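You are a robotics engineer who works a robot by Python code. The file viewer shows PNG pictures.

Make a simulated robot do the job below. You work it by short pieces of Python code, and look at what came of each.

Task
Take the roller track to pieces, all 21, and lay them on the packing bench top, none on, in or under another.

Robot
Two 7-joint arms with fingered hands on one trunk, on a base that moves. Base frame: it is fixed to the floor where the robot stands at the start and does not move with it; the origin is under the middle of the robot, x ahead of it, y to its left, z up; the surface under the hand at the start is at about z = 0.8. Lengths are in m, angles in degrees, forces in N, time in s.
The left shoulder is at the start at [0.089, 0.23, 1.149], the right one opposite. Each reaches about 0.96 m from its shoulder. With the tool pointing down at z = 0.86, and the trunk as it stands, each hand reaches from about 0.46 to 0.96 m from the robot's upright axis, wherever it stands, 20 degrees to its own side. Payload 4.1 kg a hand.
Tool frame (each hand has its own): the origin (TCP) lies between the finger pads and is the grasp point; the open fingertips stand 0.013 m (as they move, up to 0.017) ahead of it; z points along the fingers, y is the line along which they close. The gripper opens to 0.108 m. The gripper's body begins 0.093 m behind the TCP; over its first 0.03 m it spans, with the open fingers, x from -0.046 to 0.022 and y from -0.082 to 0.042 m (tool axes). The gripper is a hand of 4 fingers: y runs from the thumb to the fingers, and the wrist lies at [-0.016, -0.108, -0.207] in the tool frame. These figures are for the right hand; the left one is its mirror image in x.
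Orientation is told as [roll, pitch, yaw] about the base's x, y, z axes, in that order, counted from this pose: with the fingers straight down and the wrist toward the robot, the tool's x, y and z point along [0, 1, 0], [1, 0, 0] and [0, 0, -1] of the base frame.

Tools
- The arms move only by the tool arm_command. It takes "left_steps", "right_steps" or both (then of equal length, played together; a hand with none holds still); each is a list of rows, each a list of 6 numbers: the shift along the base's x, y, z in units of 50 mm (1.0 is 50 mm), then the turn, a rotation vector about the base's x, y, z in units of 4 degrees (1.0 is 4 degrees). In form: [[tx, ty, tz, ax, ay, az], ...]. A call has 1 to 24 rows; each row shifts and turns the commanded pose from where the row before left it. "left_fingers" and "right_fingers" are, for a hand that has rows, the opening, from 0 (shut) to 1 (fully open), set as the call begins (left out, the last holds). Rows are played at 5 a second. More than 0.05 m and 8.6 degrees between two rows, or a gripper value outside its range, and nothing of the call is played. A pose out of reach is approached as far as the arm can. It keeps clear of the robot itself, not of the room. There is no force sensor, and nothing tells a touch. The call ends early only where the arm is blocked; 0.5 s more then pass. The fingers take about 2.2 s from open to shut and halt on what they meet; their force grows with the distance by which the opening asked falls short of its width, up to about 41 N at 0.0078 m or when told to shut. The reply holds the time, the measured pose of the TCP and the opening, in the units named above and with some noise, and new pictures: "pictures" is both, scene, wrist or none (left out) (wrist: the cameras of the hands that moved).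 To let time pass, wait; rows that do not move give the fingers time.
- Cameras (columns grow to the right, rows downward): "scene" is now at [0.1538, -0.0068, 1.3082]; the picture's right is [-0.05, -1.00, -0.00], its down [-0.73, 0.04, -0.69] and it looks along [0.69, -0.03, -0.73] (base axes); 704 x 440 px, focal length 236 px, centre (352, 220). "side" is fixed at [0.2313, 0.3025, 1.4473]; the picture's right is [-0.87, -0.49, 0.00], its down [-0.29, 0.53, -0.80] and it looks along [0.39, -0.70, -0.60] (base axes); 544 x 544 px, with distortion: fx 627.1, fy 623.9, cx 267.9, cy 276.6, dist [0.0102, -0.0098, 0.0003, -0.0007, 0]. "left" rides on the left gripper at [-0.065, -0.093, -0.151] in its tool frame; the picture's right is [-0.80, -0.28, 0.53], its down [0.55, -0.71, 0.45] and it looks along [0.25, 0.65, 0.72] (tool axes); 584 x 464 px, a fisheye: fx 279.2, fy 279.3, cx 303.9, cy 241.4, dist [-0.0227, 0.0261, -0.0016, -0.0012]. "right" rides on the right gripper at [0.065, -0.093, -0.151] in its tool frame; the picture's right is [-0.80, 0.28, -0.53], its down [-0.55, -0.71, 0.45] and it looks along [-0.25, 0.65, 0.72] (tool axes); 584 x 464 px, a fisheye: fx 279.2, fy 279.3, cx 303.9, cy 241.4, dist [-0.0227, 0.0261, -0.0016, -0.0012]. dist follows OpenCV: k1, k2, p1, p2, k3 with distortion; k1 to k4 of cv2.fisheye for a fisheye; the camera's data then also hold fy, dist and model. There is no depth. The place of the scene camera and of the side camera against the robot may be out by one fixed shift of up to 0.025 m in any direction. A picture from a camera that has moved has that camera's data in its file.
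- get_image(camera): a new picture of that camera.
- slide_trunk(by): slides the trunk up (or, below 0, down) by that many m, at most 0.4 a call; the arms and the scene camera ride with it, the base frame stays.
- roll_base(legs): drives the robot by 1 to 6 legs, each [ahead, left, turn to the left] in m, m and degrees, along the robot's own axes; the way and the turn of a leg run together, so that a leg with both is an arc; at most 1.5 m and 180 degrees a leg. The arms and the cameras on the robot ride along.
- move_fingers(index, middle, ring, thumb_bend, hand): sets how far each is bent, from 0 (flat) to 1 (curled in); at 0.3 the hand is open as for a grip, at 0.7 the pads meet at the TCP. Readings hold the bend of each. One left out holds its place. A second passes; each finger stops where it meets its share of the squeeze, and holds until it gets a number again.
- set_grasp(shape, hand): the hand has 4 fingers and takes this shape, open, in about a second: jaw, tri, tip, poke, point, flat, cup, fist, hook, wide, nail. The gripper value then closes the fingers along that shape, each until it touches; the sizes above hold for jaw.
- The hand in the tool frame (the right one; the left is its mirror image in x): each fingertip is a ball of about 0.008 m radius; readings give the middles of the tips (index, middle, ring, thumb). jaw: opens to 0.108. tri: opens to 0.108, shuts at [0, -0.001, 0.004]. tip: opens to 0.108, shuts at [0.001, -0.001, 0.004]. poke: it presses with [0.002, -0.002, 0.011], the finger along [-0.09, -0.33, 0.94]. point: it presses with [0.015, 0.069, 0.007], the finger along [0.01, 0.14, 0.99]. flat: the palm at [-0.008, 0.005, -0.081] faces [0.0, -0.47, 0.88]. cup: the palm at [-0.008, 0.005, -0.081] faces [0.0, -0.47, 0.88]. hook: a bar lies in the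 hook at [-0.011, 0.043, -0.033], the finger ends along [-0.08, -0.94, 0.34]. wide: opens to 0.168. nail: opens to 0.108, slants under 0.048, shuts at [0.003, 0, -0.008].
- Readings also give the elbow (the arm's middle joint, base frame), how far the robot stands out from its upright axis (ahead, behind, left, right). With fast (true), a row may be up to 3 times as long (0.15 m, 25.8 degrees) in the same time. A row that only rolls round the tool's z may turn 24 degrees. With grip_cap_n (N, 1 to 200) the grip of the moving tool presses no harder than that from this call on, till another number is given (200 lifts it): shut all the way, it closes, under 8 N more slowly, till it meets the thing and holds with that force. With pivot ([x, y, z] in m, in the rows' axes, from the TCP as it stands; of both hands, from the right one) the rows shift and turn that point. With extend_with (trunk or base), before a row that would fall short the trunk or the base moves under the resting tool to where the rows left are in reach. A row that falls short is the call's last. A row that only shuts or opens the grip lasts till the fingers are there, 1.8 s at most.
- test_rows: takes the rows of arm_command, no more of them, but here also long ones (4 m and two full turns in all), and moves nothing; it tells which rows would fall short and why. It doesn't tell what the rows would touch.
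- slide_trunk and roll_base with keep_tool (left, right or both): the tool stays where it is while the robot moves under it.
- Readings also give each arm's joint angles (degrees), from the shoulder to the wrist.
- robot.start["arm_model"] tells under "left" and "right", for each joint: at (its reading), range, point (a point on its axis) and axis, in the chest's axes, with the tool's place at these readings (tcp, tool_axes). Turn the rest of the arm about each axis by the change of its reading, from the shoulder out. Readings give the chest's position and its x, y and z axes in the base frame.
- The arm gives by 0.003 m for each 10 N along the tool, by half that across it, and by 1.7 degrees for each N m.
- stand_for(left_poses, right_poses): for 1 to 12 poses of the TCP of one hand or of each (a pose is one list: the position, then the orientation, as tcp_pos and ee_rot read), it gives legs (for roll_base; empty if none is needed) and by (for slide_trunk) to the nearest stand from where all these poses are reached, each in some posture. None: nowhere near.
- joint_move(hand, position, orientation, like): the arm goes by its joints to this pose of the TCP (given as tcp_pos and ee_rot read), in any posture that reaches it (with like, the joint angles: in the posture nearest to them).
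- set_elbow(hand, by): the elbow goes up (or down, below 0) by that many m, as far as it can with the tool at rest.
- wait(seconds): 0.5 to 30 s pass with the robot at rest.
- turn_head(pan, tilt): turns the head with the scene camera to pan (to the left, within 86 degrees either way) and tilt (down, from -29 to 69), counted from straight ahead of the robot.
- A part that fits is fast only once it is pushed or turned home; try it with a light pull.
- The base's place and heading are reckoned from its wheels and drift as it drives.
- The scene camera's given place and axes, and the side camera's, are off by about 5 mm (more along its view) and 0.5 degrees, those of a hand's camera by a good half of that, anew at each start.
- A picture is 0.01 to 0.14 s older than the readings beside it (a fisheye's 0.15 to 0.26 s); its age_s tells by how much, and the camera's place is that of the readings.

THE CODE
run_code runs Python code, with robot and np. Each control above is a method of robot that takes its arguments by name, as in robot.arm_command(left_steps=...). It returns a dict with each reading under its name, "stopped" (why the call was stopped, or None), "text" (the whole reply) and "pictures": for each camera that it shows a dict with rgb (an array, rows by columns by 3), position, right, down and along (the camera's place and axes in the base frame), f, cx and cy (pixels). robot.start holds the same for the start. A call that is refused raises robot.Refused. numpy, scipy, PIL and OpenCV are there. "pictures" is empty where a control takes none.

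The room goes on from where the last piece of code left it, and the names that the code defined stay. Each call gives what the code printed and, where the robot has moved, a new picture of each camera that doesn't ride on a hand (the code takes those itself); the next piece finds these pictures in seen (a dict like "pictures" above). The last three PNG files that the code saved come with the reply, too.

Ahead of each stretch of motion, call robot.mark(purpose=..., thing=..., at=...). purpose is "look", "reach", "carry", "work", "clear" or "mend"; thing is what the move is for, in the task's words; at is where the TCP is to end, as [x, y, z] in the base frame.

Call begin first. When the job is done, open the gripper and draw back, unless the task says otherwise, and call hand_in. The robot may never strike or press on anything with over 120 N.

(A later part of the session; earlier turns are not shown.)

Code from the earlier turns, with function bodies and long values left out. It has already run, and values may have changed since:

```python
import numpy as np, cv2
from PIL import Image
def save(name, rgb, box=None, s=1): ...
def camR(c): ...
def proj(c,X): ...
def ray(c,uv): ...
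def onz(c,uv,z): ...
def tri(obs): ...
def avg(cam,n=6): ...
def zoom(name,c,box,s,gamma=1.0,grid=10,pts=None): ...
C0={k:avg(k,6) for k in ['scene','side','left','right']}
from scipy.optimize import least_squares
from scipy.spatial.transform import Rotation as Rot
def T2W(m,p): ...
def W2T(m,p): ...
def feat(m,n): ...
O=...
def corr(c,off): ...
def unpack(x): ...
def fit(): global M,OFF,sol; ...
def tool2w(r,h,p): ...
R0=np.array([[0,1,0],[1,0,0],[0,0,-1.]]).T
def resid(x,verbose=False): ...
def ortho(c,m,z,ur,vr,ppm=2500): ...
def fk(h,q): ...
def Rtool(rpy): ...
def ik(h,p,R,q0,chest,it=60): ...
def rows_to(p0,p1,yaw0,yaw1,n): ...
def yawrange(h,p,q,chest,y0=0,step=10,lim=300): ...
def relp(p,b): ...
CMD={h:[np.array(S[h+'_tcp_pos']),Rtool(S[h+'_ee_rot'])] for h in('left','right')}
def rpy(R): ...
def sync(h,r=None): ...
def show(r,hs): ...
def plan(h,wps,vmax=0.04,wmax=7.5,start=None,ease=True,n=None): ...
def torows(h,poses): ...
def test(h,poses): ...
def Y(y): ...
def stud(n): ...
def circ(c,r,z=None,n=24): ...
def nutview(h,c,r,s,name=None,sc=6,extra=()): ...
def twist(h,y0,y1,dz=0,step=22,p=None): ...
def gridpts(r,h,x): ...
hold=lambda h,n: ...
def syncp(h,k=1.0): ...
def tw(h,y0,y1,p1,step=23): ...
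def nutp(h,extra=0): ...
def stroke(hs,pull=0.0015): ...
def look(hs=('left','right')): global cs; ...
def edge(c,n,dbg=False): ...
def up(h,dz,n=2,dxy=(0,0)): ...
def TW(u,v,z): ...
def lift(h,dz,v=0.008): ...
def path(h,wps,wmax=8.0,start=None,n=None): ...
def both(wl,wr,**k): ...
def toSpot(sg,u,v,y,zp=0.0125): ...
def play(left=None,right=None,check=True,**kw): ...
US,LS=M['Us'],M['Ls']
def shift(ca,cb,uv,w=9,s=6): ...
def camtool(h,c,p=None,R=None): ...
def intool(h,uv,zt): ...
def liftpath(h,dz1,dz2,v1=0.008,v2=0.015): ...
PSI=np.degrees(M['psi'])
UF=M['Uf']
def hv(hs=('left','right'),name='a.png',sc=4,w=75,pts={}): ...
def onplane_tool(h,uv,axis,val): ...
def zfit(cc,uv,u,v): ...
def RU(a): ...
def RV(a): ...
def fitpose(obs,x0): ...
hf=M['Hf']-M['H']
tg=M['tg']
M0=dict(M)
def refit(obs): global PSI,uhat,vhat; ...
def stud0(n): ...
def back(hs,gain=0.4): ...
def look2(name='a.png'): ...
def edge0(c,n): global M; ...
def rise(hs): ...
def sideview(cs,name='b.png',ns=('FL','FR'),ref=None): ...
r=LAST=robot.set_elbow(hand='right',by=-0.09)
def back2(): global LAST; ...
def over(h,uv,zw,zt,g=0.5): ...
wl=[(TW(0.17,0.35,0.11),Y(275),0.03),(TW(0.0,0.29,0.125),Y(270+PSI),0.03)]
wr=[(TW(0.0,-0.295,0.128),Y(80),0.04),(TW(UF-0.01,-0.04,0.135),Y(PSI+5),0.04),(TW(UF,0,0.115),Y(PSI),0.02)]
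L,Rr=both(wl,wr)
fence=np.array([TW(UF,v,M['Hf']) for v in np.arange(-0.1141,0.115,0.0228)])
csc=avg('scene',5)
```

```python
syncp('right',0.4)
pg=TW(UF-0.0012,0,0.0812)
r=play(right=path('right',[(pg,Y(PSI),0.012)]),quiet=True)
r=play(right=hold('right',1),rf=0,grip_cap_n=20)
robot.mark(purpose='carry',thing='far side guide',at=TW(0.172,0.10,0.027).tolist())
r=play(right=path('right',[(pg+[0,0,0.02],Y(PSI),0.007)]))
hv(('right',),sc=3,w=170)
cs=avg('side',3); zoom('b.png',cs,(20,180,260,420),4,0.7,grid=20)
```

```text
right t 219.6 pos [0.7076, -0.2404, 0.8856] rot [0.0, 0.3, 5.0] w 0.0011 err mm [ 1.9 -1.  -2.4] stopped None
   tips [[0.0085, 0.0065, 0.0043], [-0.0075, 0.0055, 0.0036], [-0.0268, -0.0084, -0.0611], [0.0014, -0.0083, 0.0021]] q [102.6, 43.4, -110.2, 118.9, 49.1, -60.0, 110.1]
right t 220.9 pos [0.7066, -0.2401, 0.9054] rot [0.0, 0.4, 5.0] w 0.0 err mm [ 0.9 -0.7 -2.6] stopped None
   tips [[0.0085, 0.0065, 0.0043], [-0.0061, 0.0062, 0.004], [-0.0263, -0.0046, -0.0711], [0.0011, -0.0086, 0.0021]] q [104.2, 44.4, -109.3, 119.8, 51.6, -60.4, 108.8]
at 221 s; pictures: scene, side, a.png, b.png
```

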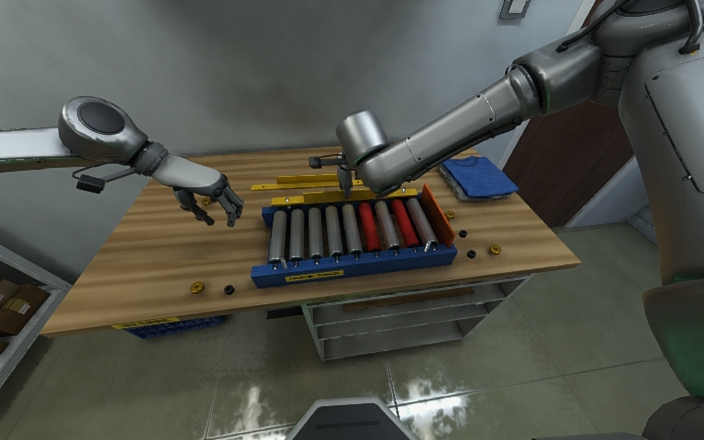

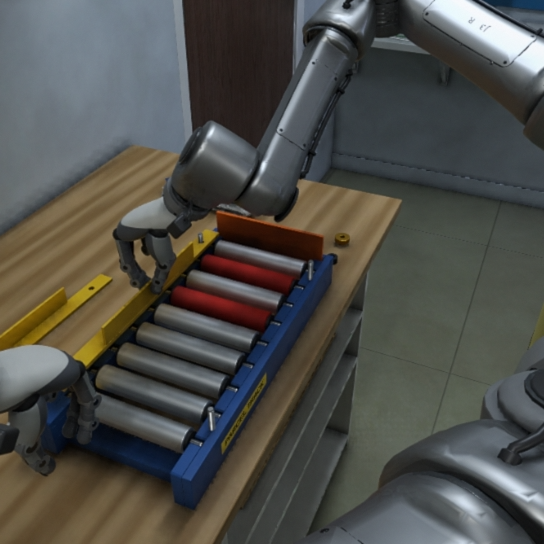

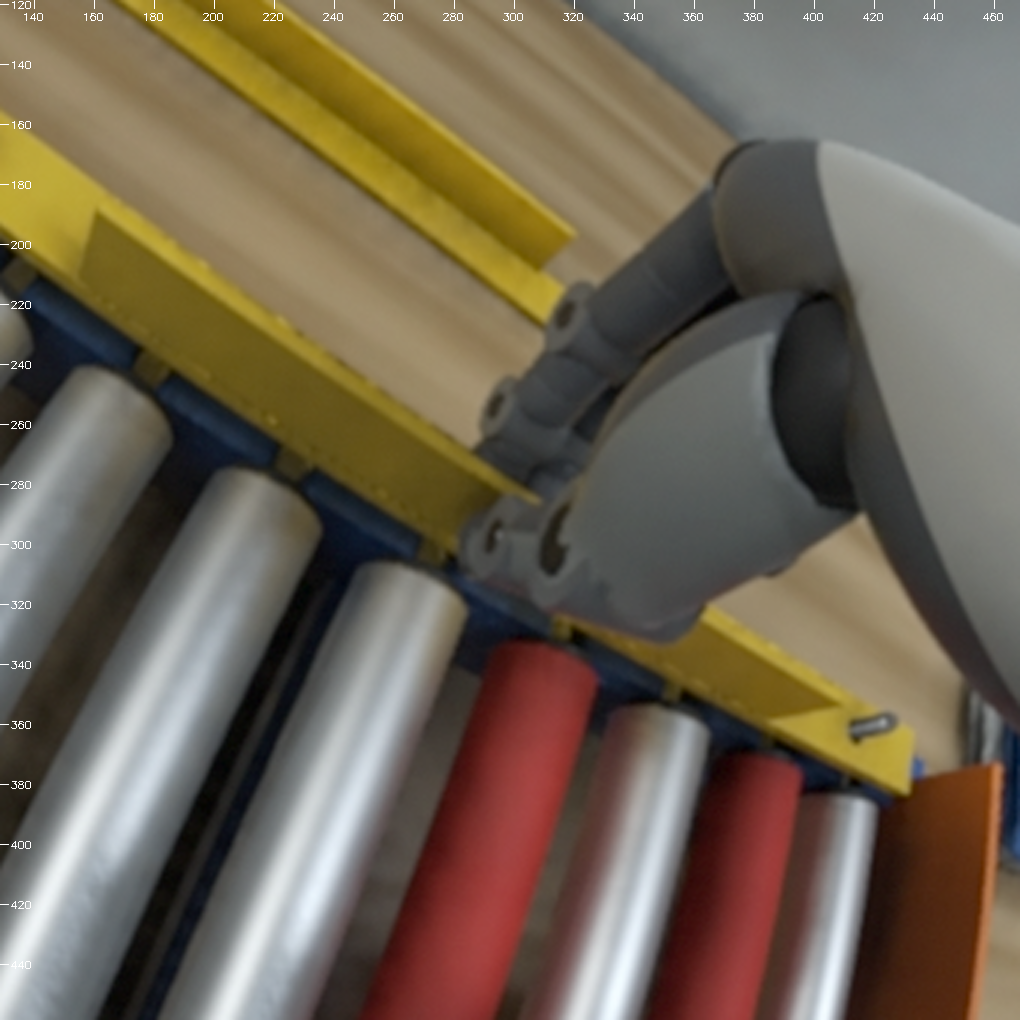

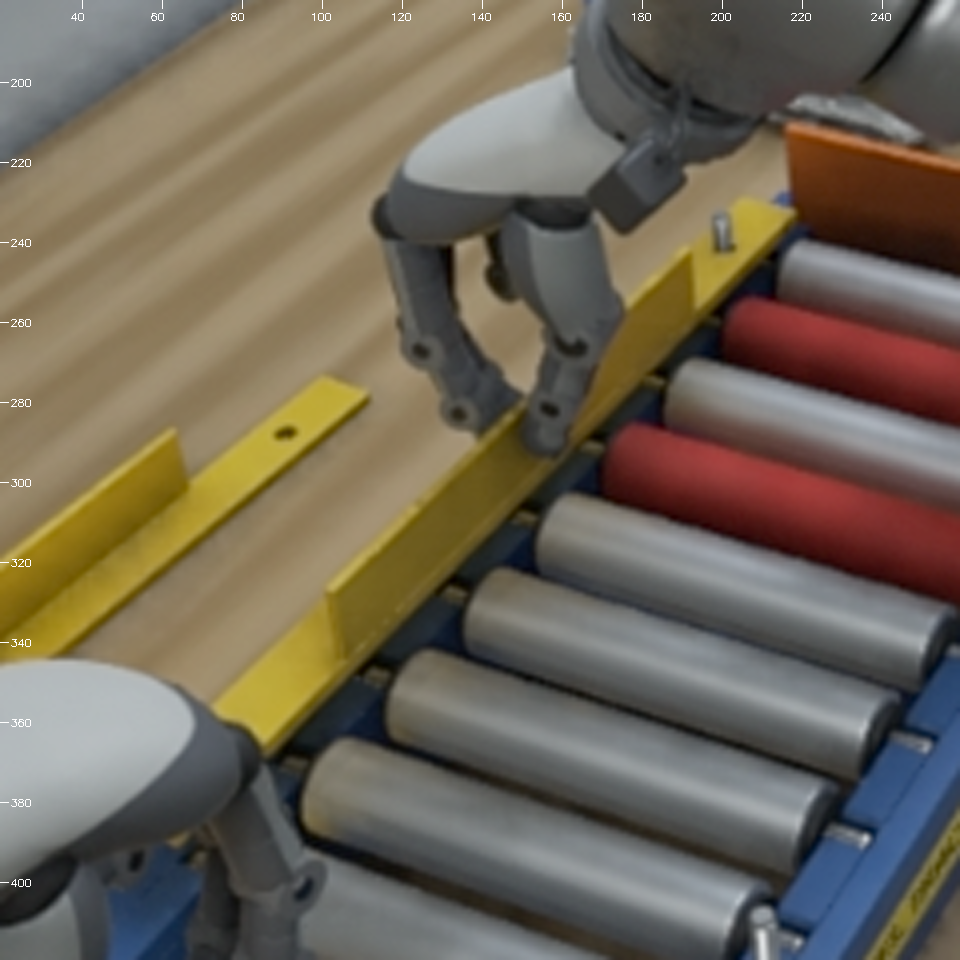

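```python
Rg=RU(-1.5)@Y(PSI); Rg2=RU(-1.5)@Y(PSI-2)
wr=[(pg+[0,0,0.03],Rg,0.007),(pg+[0,0,0.05],Rg,0.01),(TW(0.15,0.06,0.135),Rg2,0.025),(TW(0.175,0.10,0.11),Rg2,0.025),(TW(0.175,0.10,0.09),Rg2,0.02)]
r=play(right=path('right',wr))
cr=avg('right',3); cs=avg('side',3); csc=avg('scene',3)
zoom('a.png',camtool('right',cr),(60,80,460,440),3,0.7,grid=20); zoom('b.png',csc,(220,150,420,230),6,0.7,grid=20); zoom('c.png',cs,(0,200,240,440),4,0.7,grid=20)
```

```text
right t 223.8 pos [0.7874, -0.1319, 0.8983] rot [-1.5, 0.1, 3.0] w 0.0 err mm [-0.2 -0.3  1.5] stopped None
   tips [[0.0102, 0.0041, 0.0043], [-0.0089, -0.0013, 0.0021], [-0.0263, -0.0046, -0.0711], [0.0018, -0.0026, 0.0008]] q [104.6, 24.9, -106.8, 92.2, 63.7, -58.4, 99.9]
at 224 s; pictures: scene, side, a.png, b.png, c.png
```

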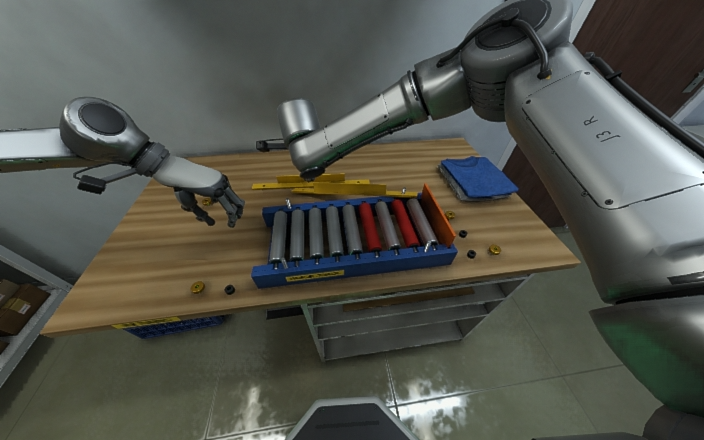

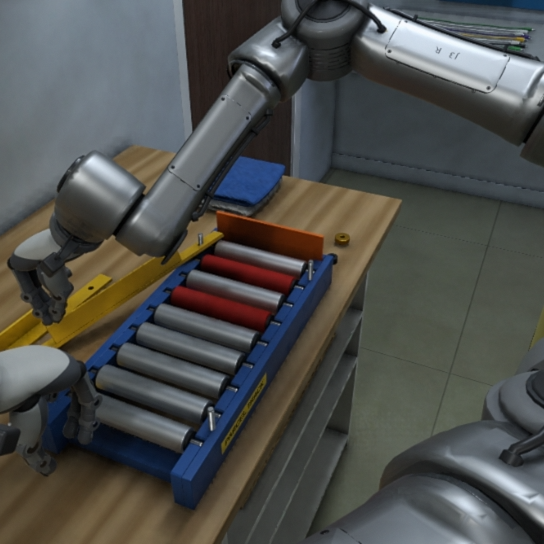

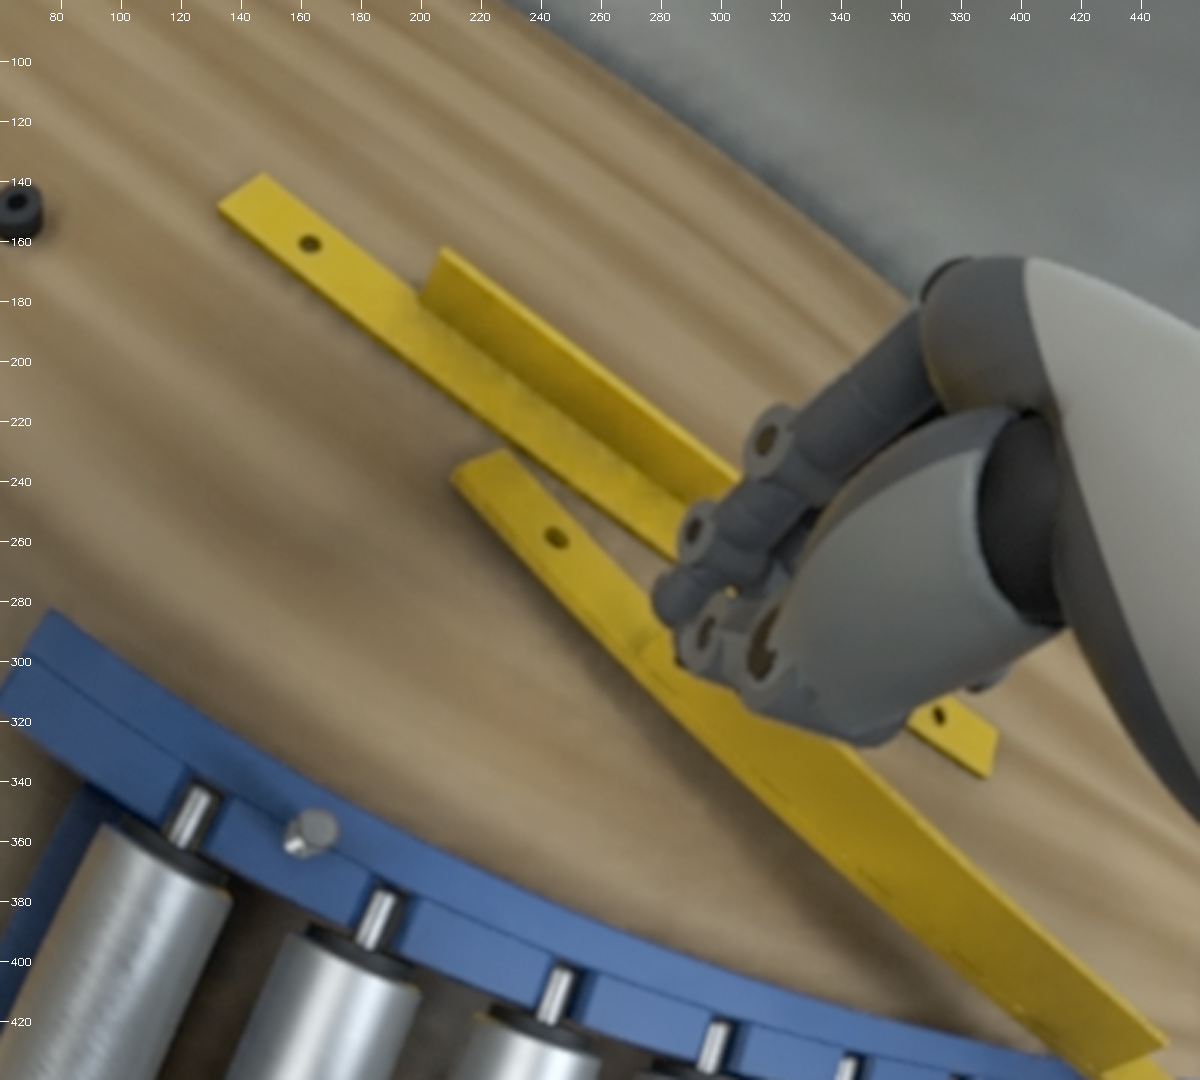

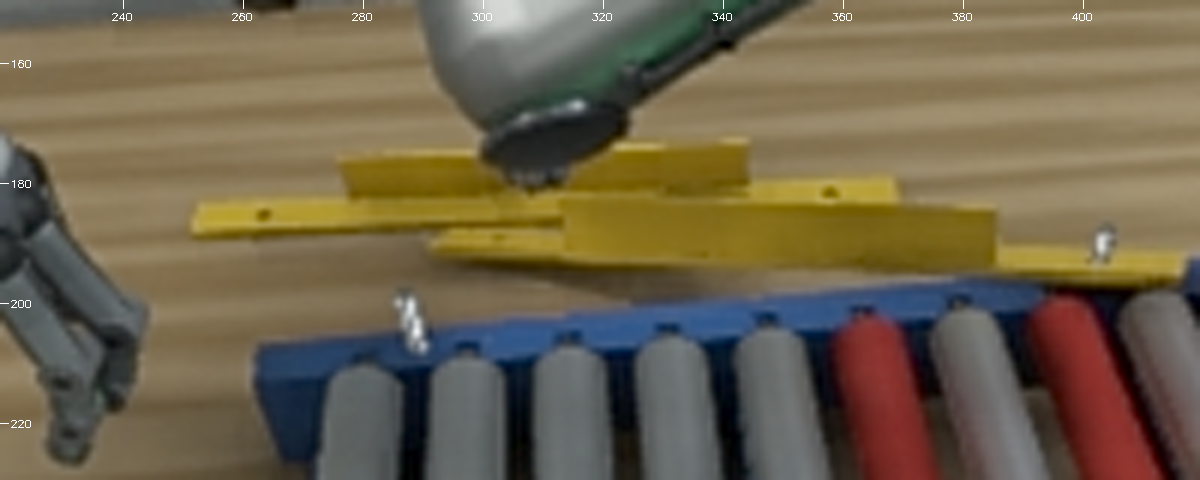

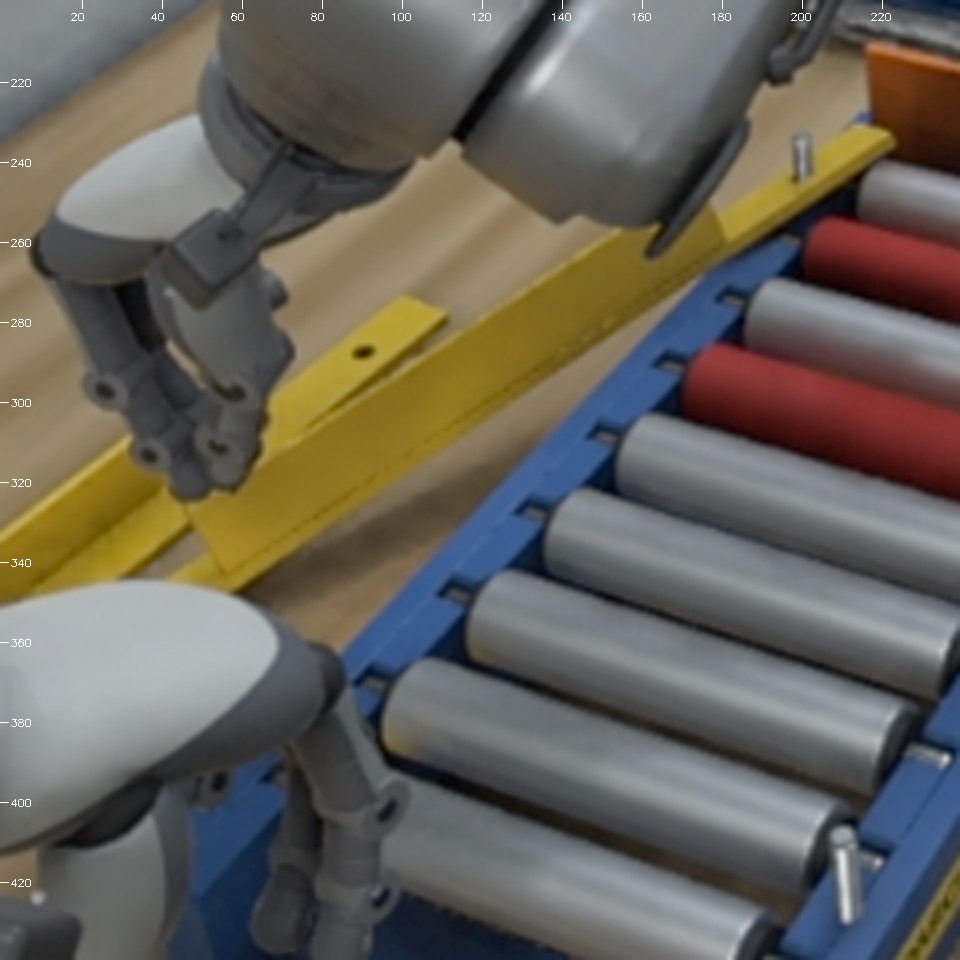

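```python
def fitpose2(obs,x0):
    def res(x):
        R=Rot.from_rotvec(x[3:]).as_matrix(); return np.concatenate([proj(c,T2W(m,x[:3]+R@np.array(p)))[0]-uv for c,m,p,uv in obs])
    s=least_squares(res,x0,x_scale=0.01,loss='soft_l1'); return s.x,np.round(s.fun,1)
ch=camtool('right',cr); ce=corr(csc,OFF['scene']); cd=corr(cs,OFF['side'])
uo,ui,uh=M['Wo']-UF,M['Wi']-UF,M['Us']-UF; Lg,Lf=M['Lg'],M['Lf']
obs=[(ch,M,(uh,LS,tg),(244.8,258.8)),(ch,M,(uo,Lg,tg),(227.5,229.2)),(ch,M,(ui,Lg,tg),(211.2,235.2)),(ch,M,(0,-Lf,hf),(448.8,426.8)),
(ce,M,(0,Lf,hf),(313.7,182.3)),(ce,M,(0,-Lf,hf),(385.5,184.7)),(ce,M,(uh,LS,tg),(302.8,189.2)),
(cd,M0,(0,Lf,hf),(46,326.3)),(cd,M0,(0,-Lf,hf),(178,250.8)),(cd,M0,(ui,-Lg,tg),(222,232.8)),(cd,M0,(uh,-LS,tg),(200.3,243.3))]
xg,f=fitpose2(obs,np.array([0.14,0,0.03,-0.15,0,-0.3])); print(np.round(xg[:3],4),np.round(np.degrees(xg[3:]),1),f)
RG=Rot.from_rotvec(xg[3:]).as_matrix(); print('euler zxy',Rot.from_matrix(RG).as_euler('ZXY',degrees=True))
for n,p in dict(rh=(uh,-LS,0),lh=(uh,LS,0),lo=(uo,Lg,0),li=(ui,Lg,0),ri=(ui,-Lg,0),ro=(uo,-Lg,0),fc=(0,0,hf),fb=(0,0,tg)).items(): print(n,np.round(xg[:3]+RG@np.array(p),4))
for n in['rNRob','rNLot','rNLob']: print('side',n,shift(C0['side'],cs,O['side'][n]))
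zoom('a.png',cs,(170,205,240,270),14,0.7,grid=10)
zoom('b.png',ch,(380,340,584,464),6,0.7,grid=20)
```

```text
[ 0.1475 -0.0117  0.0371] [ -6.7  16.2 -24.5] [ 0.2  0.3  0.2 -0.7  0.1  0.3 -0.3 -0.2 -1.5 -0.3 -0.1 -0.6 -0.3 -0.1
  0.9  0.7 -3.2 -6.7  1.1  0.4  0.3  0.3]
euler zxy [-23.45757553  -9.86702013  14.37743248]
rh [ 0.0938 -0.1612  0.062 ]
lh [0.2196 0.1288 0.0071]
lo [ 0.2462  0.1586 -0.0028]
li [0.2238 0.1695 0.0035]
ri [ 0.0674 -0.1911  0.0718]
ro [ 0.0898 -0.2019  0.0656]
fc [ 0.1582 -0.0098  0.0718]
fb [ 0.1493 -0.0114  0.0429]
side rNRob ([0.0, 0.12], 0.99)
side rNLot ([-0.12, 0.25], 0.99)
side rNLob ([0.5, -0.12], 0.98)
at 224 s; pictures: a.png, b.png
```

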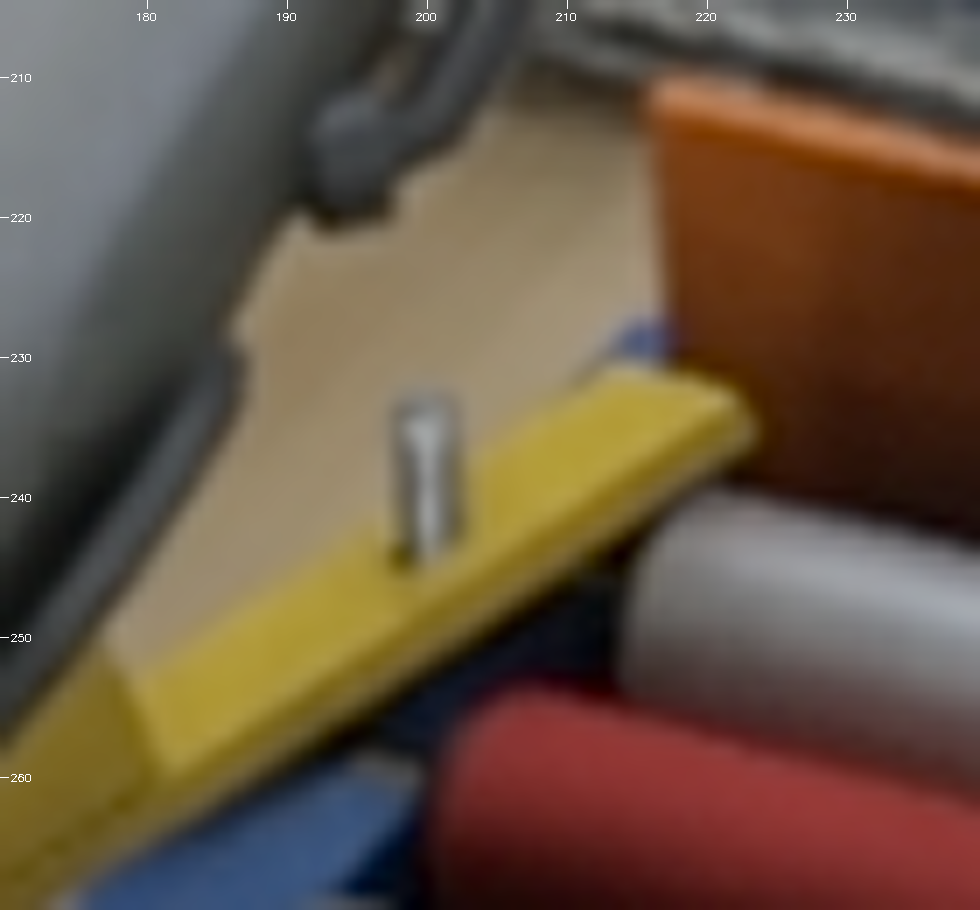

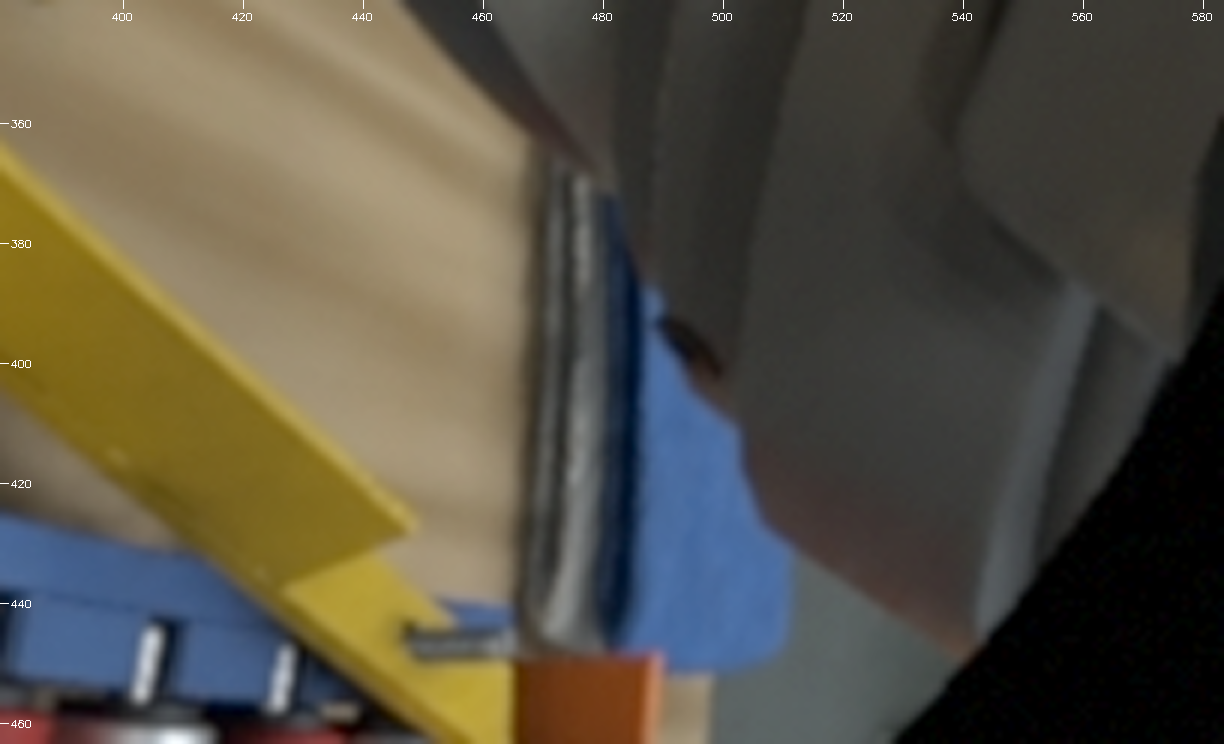

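```python
def RT(): return Rot.from_euler('z',M['psi']).as_matrix()
def gtool(RGm): return RT()@RGm@R0
gl=np.array([0,-0.05,0.0255])
pg=T2W(M,xg[:3]+RG@gl); Rgrip=gtool(RG); zt=Rgrip[:,2]
print(np.round(W2T(M,pg),4),np.round(rpy(Rgrip),1))
syncp('right',0.4)
robot.mark(purpose='mend',thing='far side guide',at=pg.tolist())
wr=[(TW(0.17,0.06,0.115),Y(-3),0.03),(pg-0.045*zt,Rgrip,0.03),(pg-0.032*zt,Rgrip,0.015)]
r=play(right=path('right',wr),rf=0.30)
fence=T2W(M,np.array([xg[:3]+RG@np.array([0,v,hf]) for v in np.arange(-0.1141,0.115,0.0228)]))
hv(('right',),sc=3,w=170,pts={'right':fence})
```

```text
[ 0.1354 -0.0555  0.07  ] [-10.2  14.2 -20.8]
right t 225.8 pos [0.7714, -0.2878, 0.9057] rot [-10.4, 14.4, -21.1] w 0.0311 err mm [ 0.1 -0.3 -1.7] stopped None
   tips [[0.0098, 0.024, 0.0034], [-0.0083, 0.0246, 0.0031], [-0.0277, -0.0076, -0.0604], [-0.002, -0.0242, 0.0039]] q [106.1, 35.5, -107.5, 93.3, 87.0, -71.7, 95.5]
at 226 s; pictures: scene, side, a.png
```

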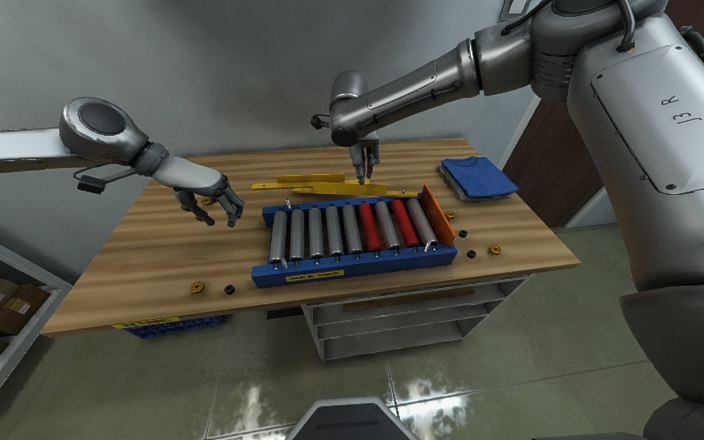

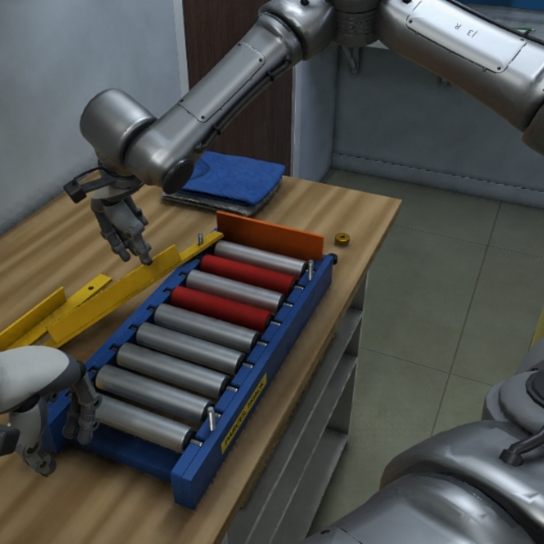

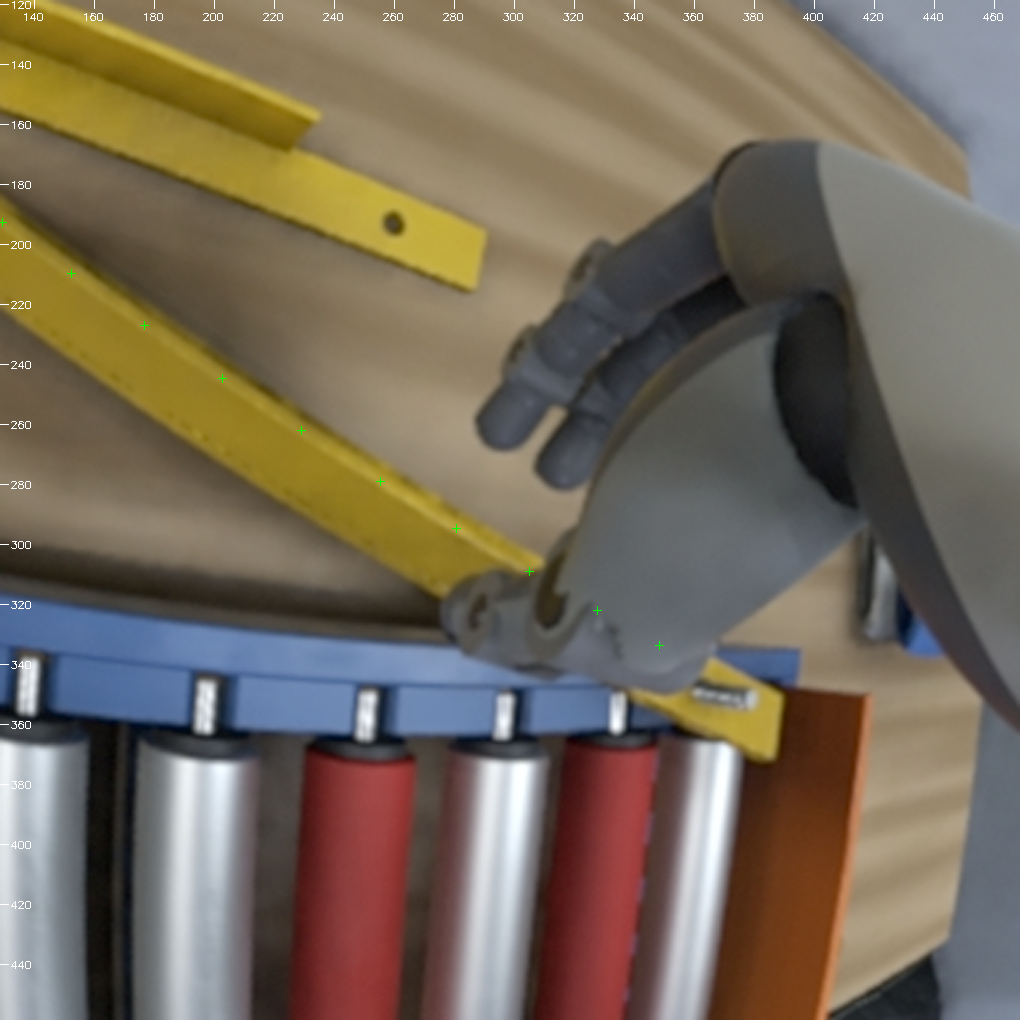

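```python
syncp('right',0.4)
r=play(right=path('right',[(pg,Rgrip,0.011)]),quiet=True)
r=play(right=hold('right',1),rf=0,grip_cap_n=35)
holeL=np.array([uh,-LS,tg/2]); hole0=xg[:3]+RG@holeL; print(hole0)
def gpose(hz,pitch,roll,yaw=-23.5,hxy=None):
    Rm=Rot.from_euler('ZXY',[yaw,pitch,roll],degrees=True).as_matrix()
    h=np.r_[hole0[:2] if hxy is None else hxy,hz]
    return T2W(M,h+Rm@(gl-holeL)),gtool(Rm)
a=gpose(hole0[2]+0.002,-8,6); b=gpose(hole0[2]+0.008,-4,0)
r=play(right=path('right',[(*a,0.006),(*b,0.006)],wmax=4))
cr=avg('right',3); cs=avg('side',3)
zoom('a.png',camtool('right',cr),(60,80,460,440),3,0.7,grid=20); zoom('b.png',cs,(0,190,240,400),4,0.7,grid=20)
```

```text
right t 229.4 pos [0.7626, -0.2897, 0.8767] rot [-10.2, 14.4, -21.0] w 0.0 err mm [ 0.5  0.4 -0.2] stopped None
   tips [[0.008, 0.0078, 0.0035], [-0.01, 0.008, 0.0041], [-0.0269, -0.0075, -0.0689], [0.0021, -0.0059, 0.0022]] q [104.3, 35.1, -109.3, 95.6, 83.9, -69.6, 98.9]
[ 0.09464484 -0.16102947  0.06492378]
right t 231.3 pos [0.7559, -0.289, 0.894] rot [-4.1, 0.1, -18.4] w 0.0 err mm [-0.3  0.4 -0.5] stopped None
   tips [[0.0088, 0.0067, 0.0032], [-0.0092, 0.0077, 0.0041], [-0.0269, -0.0035, -0.0705], [0.0021, -0.0059, 0.0022]] q [106.7, 39.5, -113.5, 109.7, 63.4, -68.6, 118.4]
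at 231 s; pictures: scene, side, a.png, b.png
```

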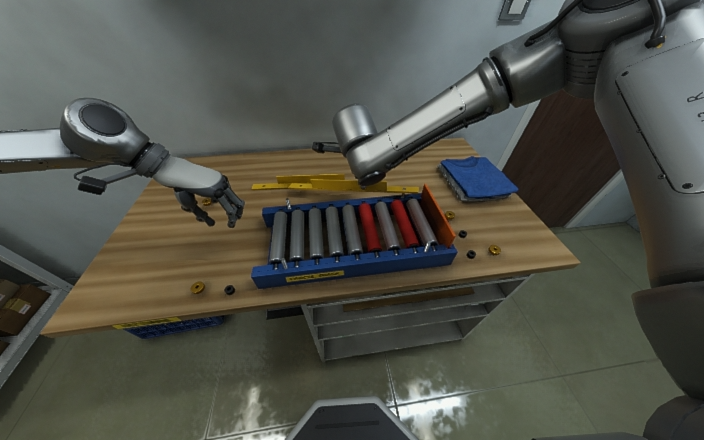

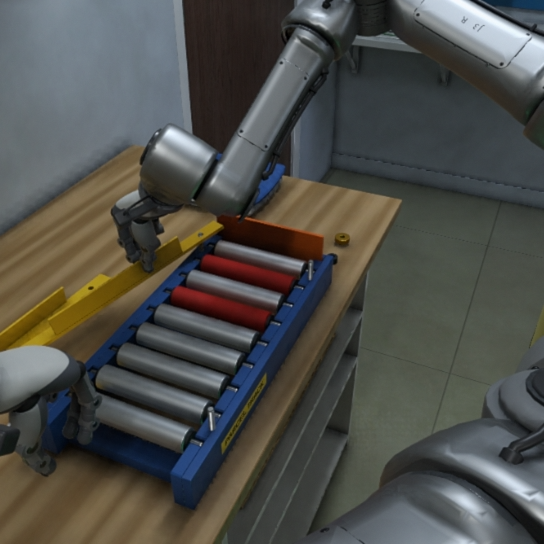

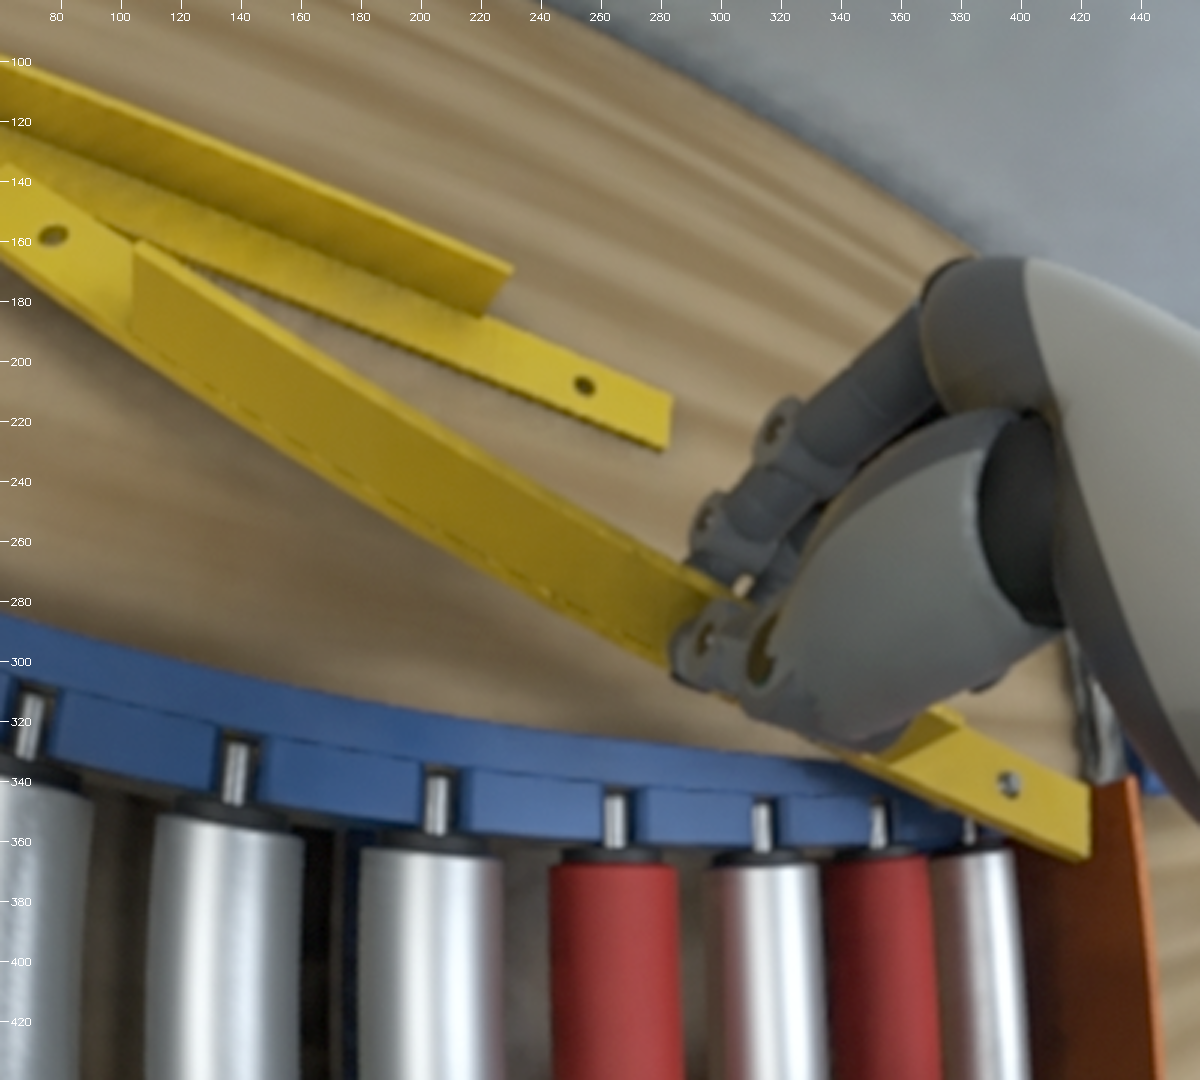

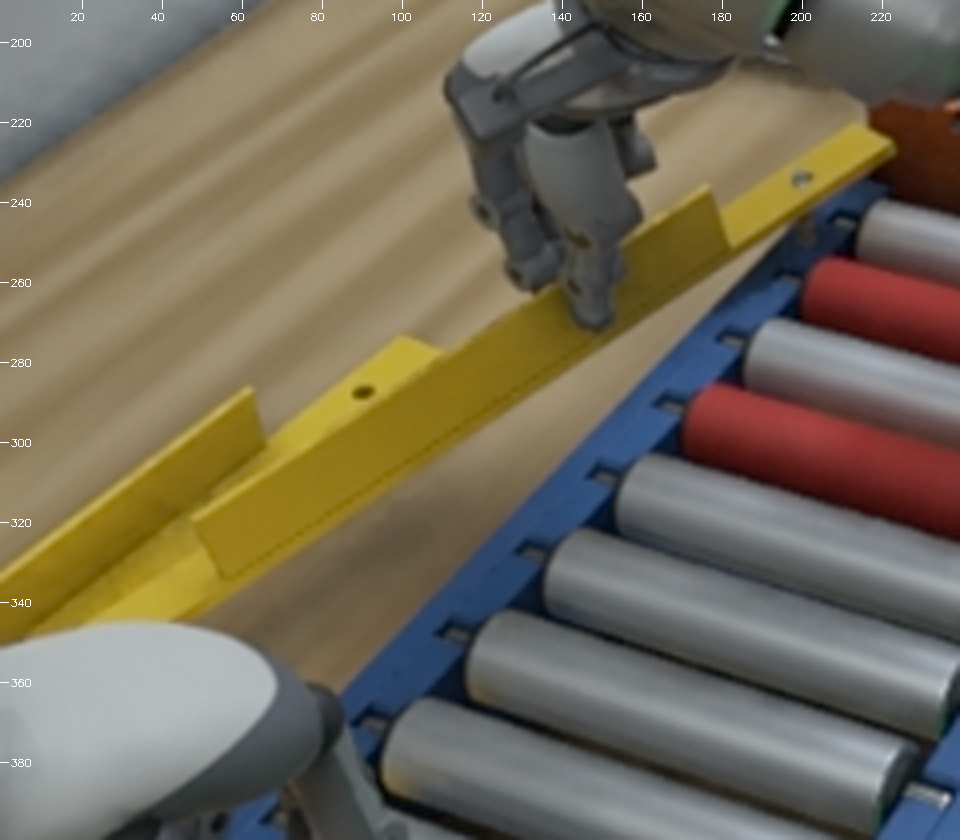

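```python
p,Rc=CMD['right']
r=play(right=path('right',[(p+[0,0,0.02],Rc,0.007)]))
cr=avg('right',3); cs=avg('side',3); csc=avg('scene',3)
zoom('a.png',camtool('right',cr),(20,80,460,440),2.7,0.7,grid=20); zoom('b.png',cs,(0,190,240,400),4,0.7,grid=20); zoom('c.png',csc,(240,150,440,230),6,0.7,grid=20)
```

```text
right t 233.3 pos [0.7569, -0.2897, 0.913] rot [-4.2, 0.3, -18.6] w 0.0 err mm [ 0.7 -0.3 -1.5] stopped None
   tips [[0.0086, 0.0081, 0.0049], [-0.0102, 0.0052, 0.0031], [-0.0269, -0.0035, -0.0705], [0.0014, -0.0065, 0.0024]] q [108.1, 40.4, -112.4, 109.9, 65.6, -69.4, 116.8]
at 233 s; pictures: scene, side, a.png, b.png, c.png
```

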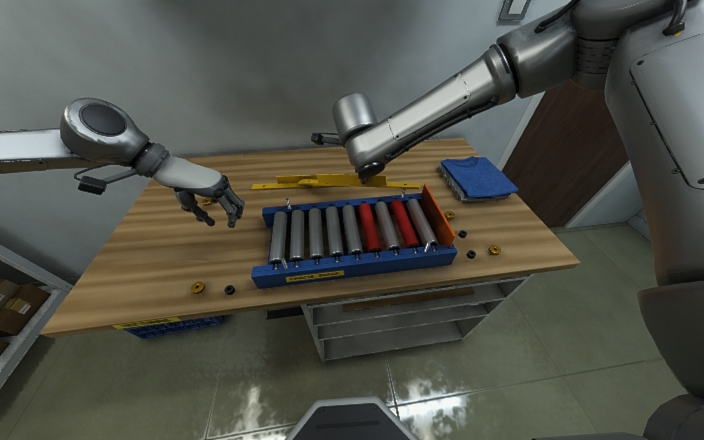

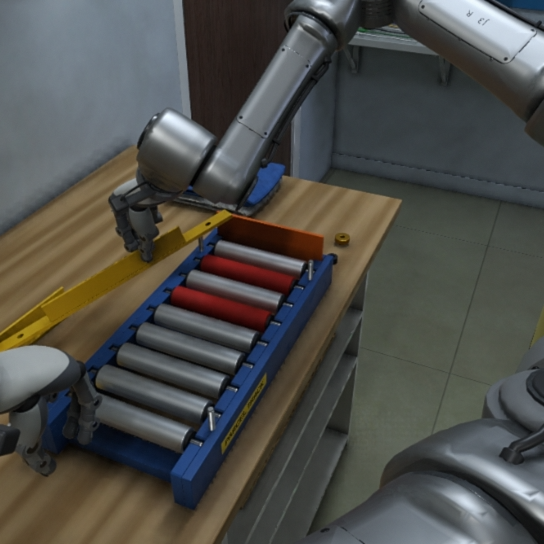

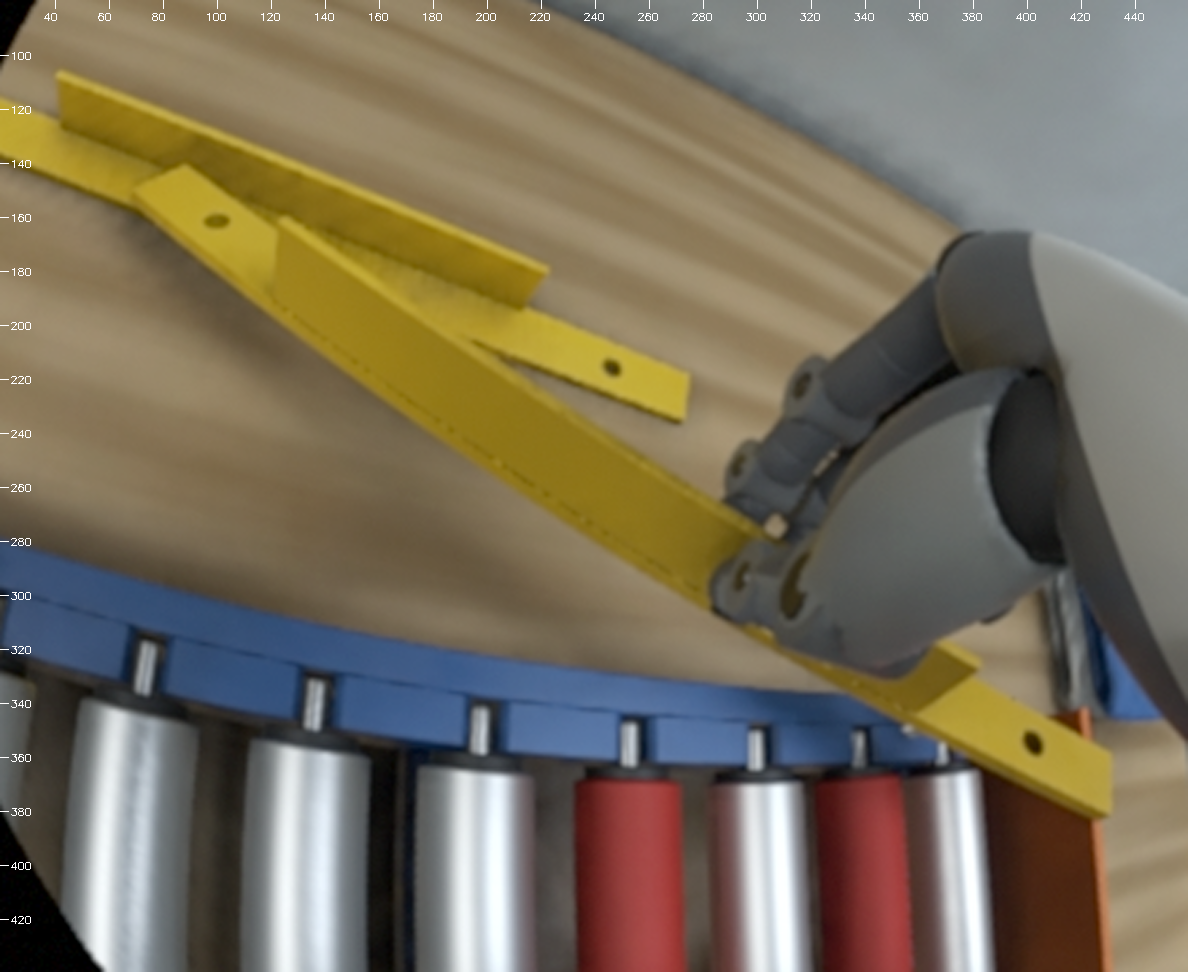

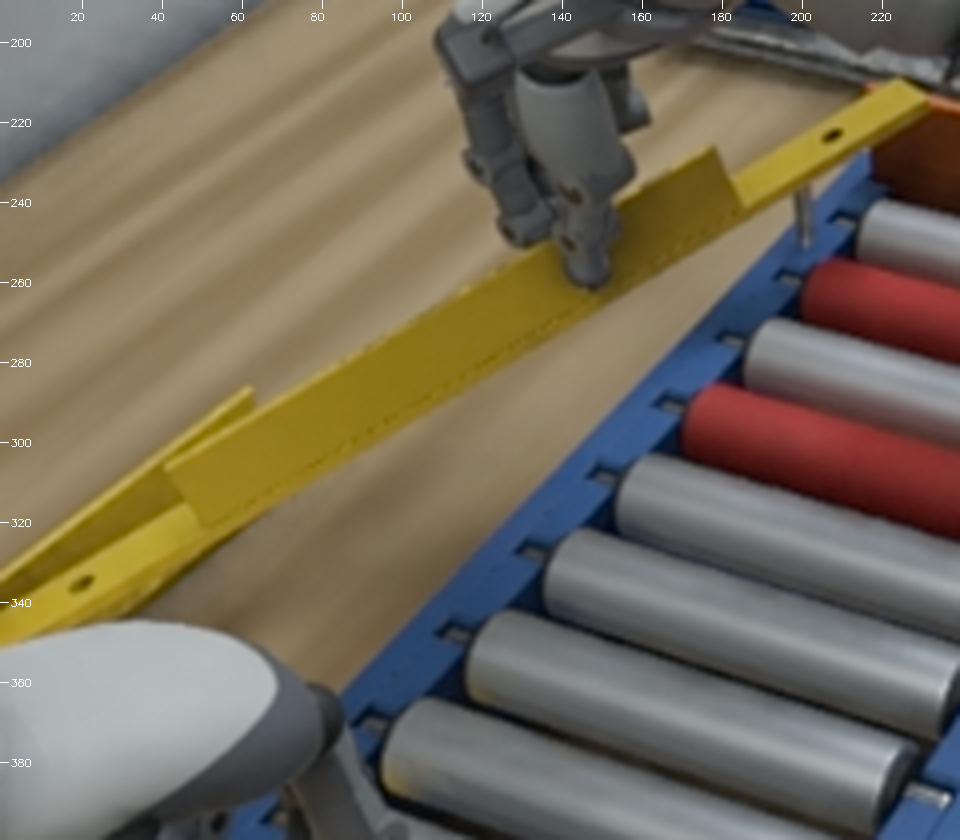

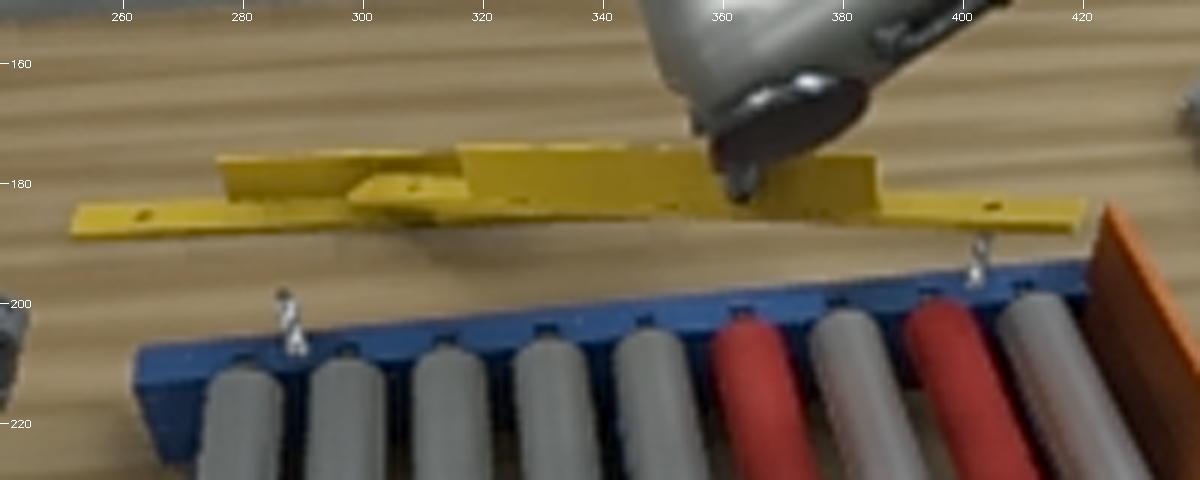

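```python
ch=camtool('right',cr); ce=corr(csc,OFF['scene']); cd=corr(cs,OFF['side'])
obs=[(ch,M,(uh,LS,tg),(99.5,161)),(ch,M,(uo,Lg,tg),(88.8,140.6)),(ch,M,(ui,Lg,tg),(69.1,149.5)),(ch,M,(0,Lf,hf),(124.3,160.2)),(ch,M,(uh,-LS,tg),(402.1,354.3)),(ch,M,(uo,-Lg,tg),(431.4,360.2)),(ch,M,(0,-Lf,hf),(382.5,324.7)),
(cd,M0,(0,Lf,hf),(41,305.5)),(cd,M0,(0,-Lf,hf),(178,226.5)),(cd,M0,(uh,-LS,tg),(207.5,223.3)),(cd,M0,(uh,LS,tg),(20,335.3)),
(ce,M,(0,Lf,hf),(315.7,174)),(ce,M,(0,-Lf,hf),(385.5,175.7)),(ce,M,(uh,-LS,tg),(405,183.8)),(ce,M,(uh,LS,tg),(308.7,180.7))]
def report(obs,x0):
    x,f=fitpose2(obs,x0); Rm=Rot.from_rotvec(x[3:]).as_matrix(); print(np.round(x[:3],4),'yaw,pitch,roll',np.round(Rot.from_matrix(Rm).as_euler('ZXY',degrees=True),1),f)
    for n,p in dict(lo=(uo,Lg,0),li=(ui,Lg,0),ri=(ui,-Lg,0),ro=(uo,-Lg,0)).items(): print(n,np.round(x[:3]+Rm@np.array(p),4))
    print('tcp in guide',np.round(Rm.T@(W2T(M,LAST['right_tcp_pos'])-x[:3]),4)); return x,Rm
xg,RG=report(obs,xg)
for uv in[(273.5+1,216.5),(272,235.5)]: print('first guide right end',np.round(W2T(M,onz(ch,uv,M['zb']+0.006)),4))
for uv in[(252,183.5),(251.3,188.5)]: print('first guide left end',np.round(W2T(M,onz(ce,uv,M['zb']+0.006)),4))
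```

```text
[ 0.1465 -0.0151  0.0722] yaw,pitch,roll [-29.5 -13.7   9.3] [ 1.   0.3  0.2 -0.5 -0.4 -0.3  0.7 -0.3 -0.4  1.  -0.3 -0.8  0.3  1.1
  1.   1.9 -0.6 -2.  -1.8 -0.2  0.9  2.8 -2.3 -0.7  0.3 -1.  -0.3  0.2
 -3.3 -0.2]
lo [0.2616 0.1414 0.0213]
li [0.2401 0.1547 0.0254]
ri [ 0.0493 -0.1826  0.1198]
ro [ 0.0708 -0.1959  0.1158]
tcp in guide [ 0.0016 -0.0493  0.0235]
first guide right end [ 0.2592 -0.0927  0.006 ]
first guide right end [ 0.2312 -0.0897  0.006 ]
first guide left end [0.2852 0.2997 0.006 ]
first guide left end [0.2581 0.2981 0.006 ]
at 233 s; pictures: none, as the robot has not moved
```

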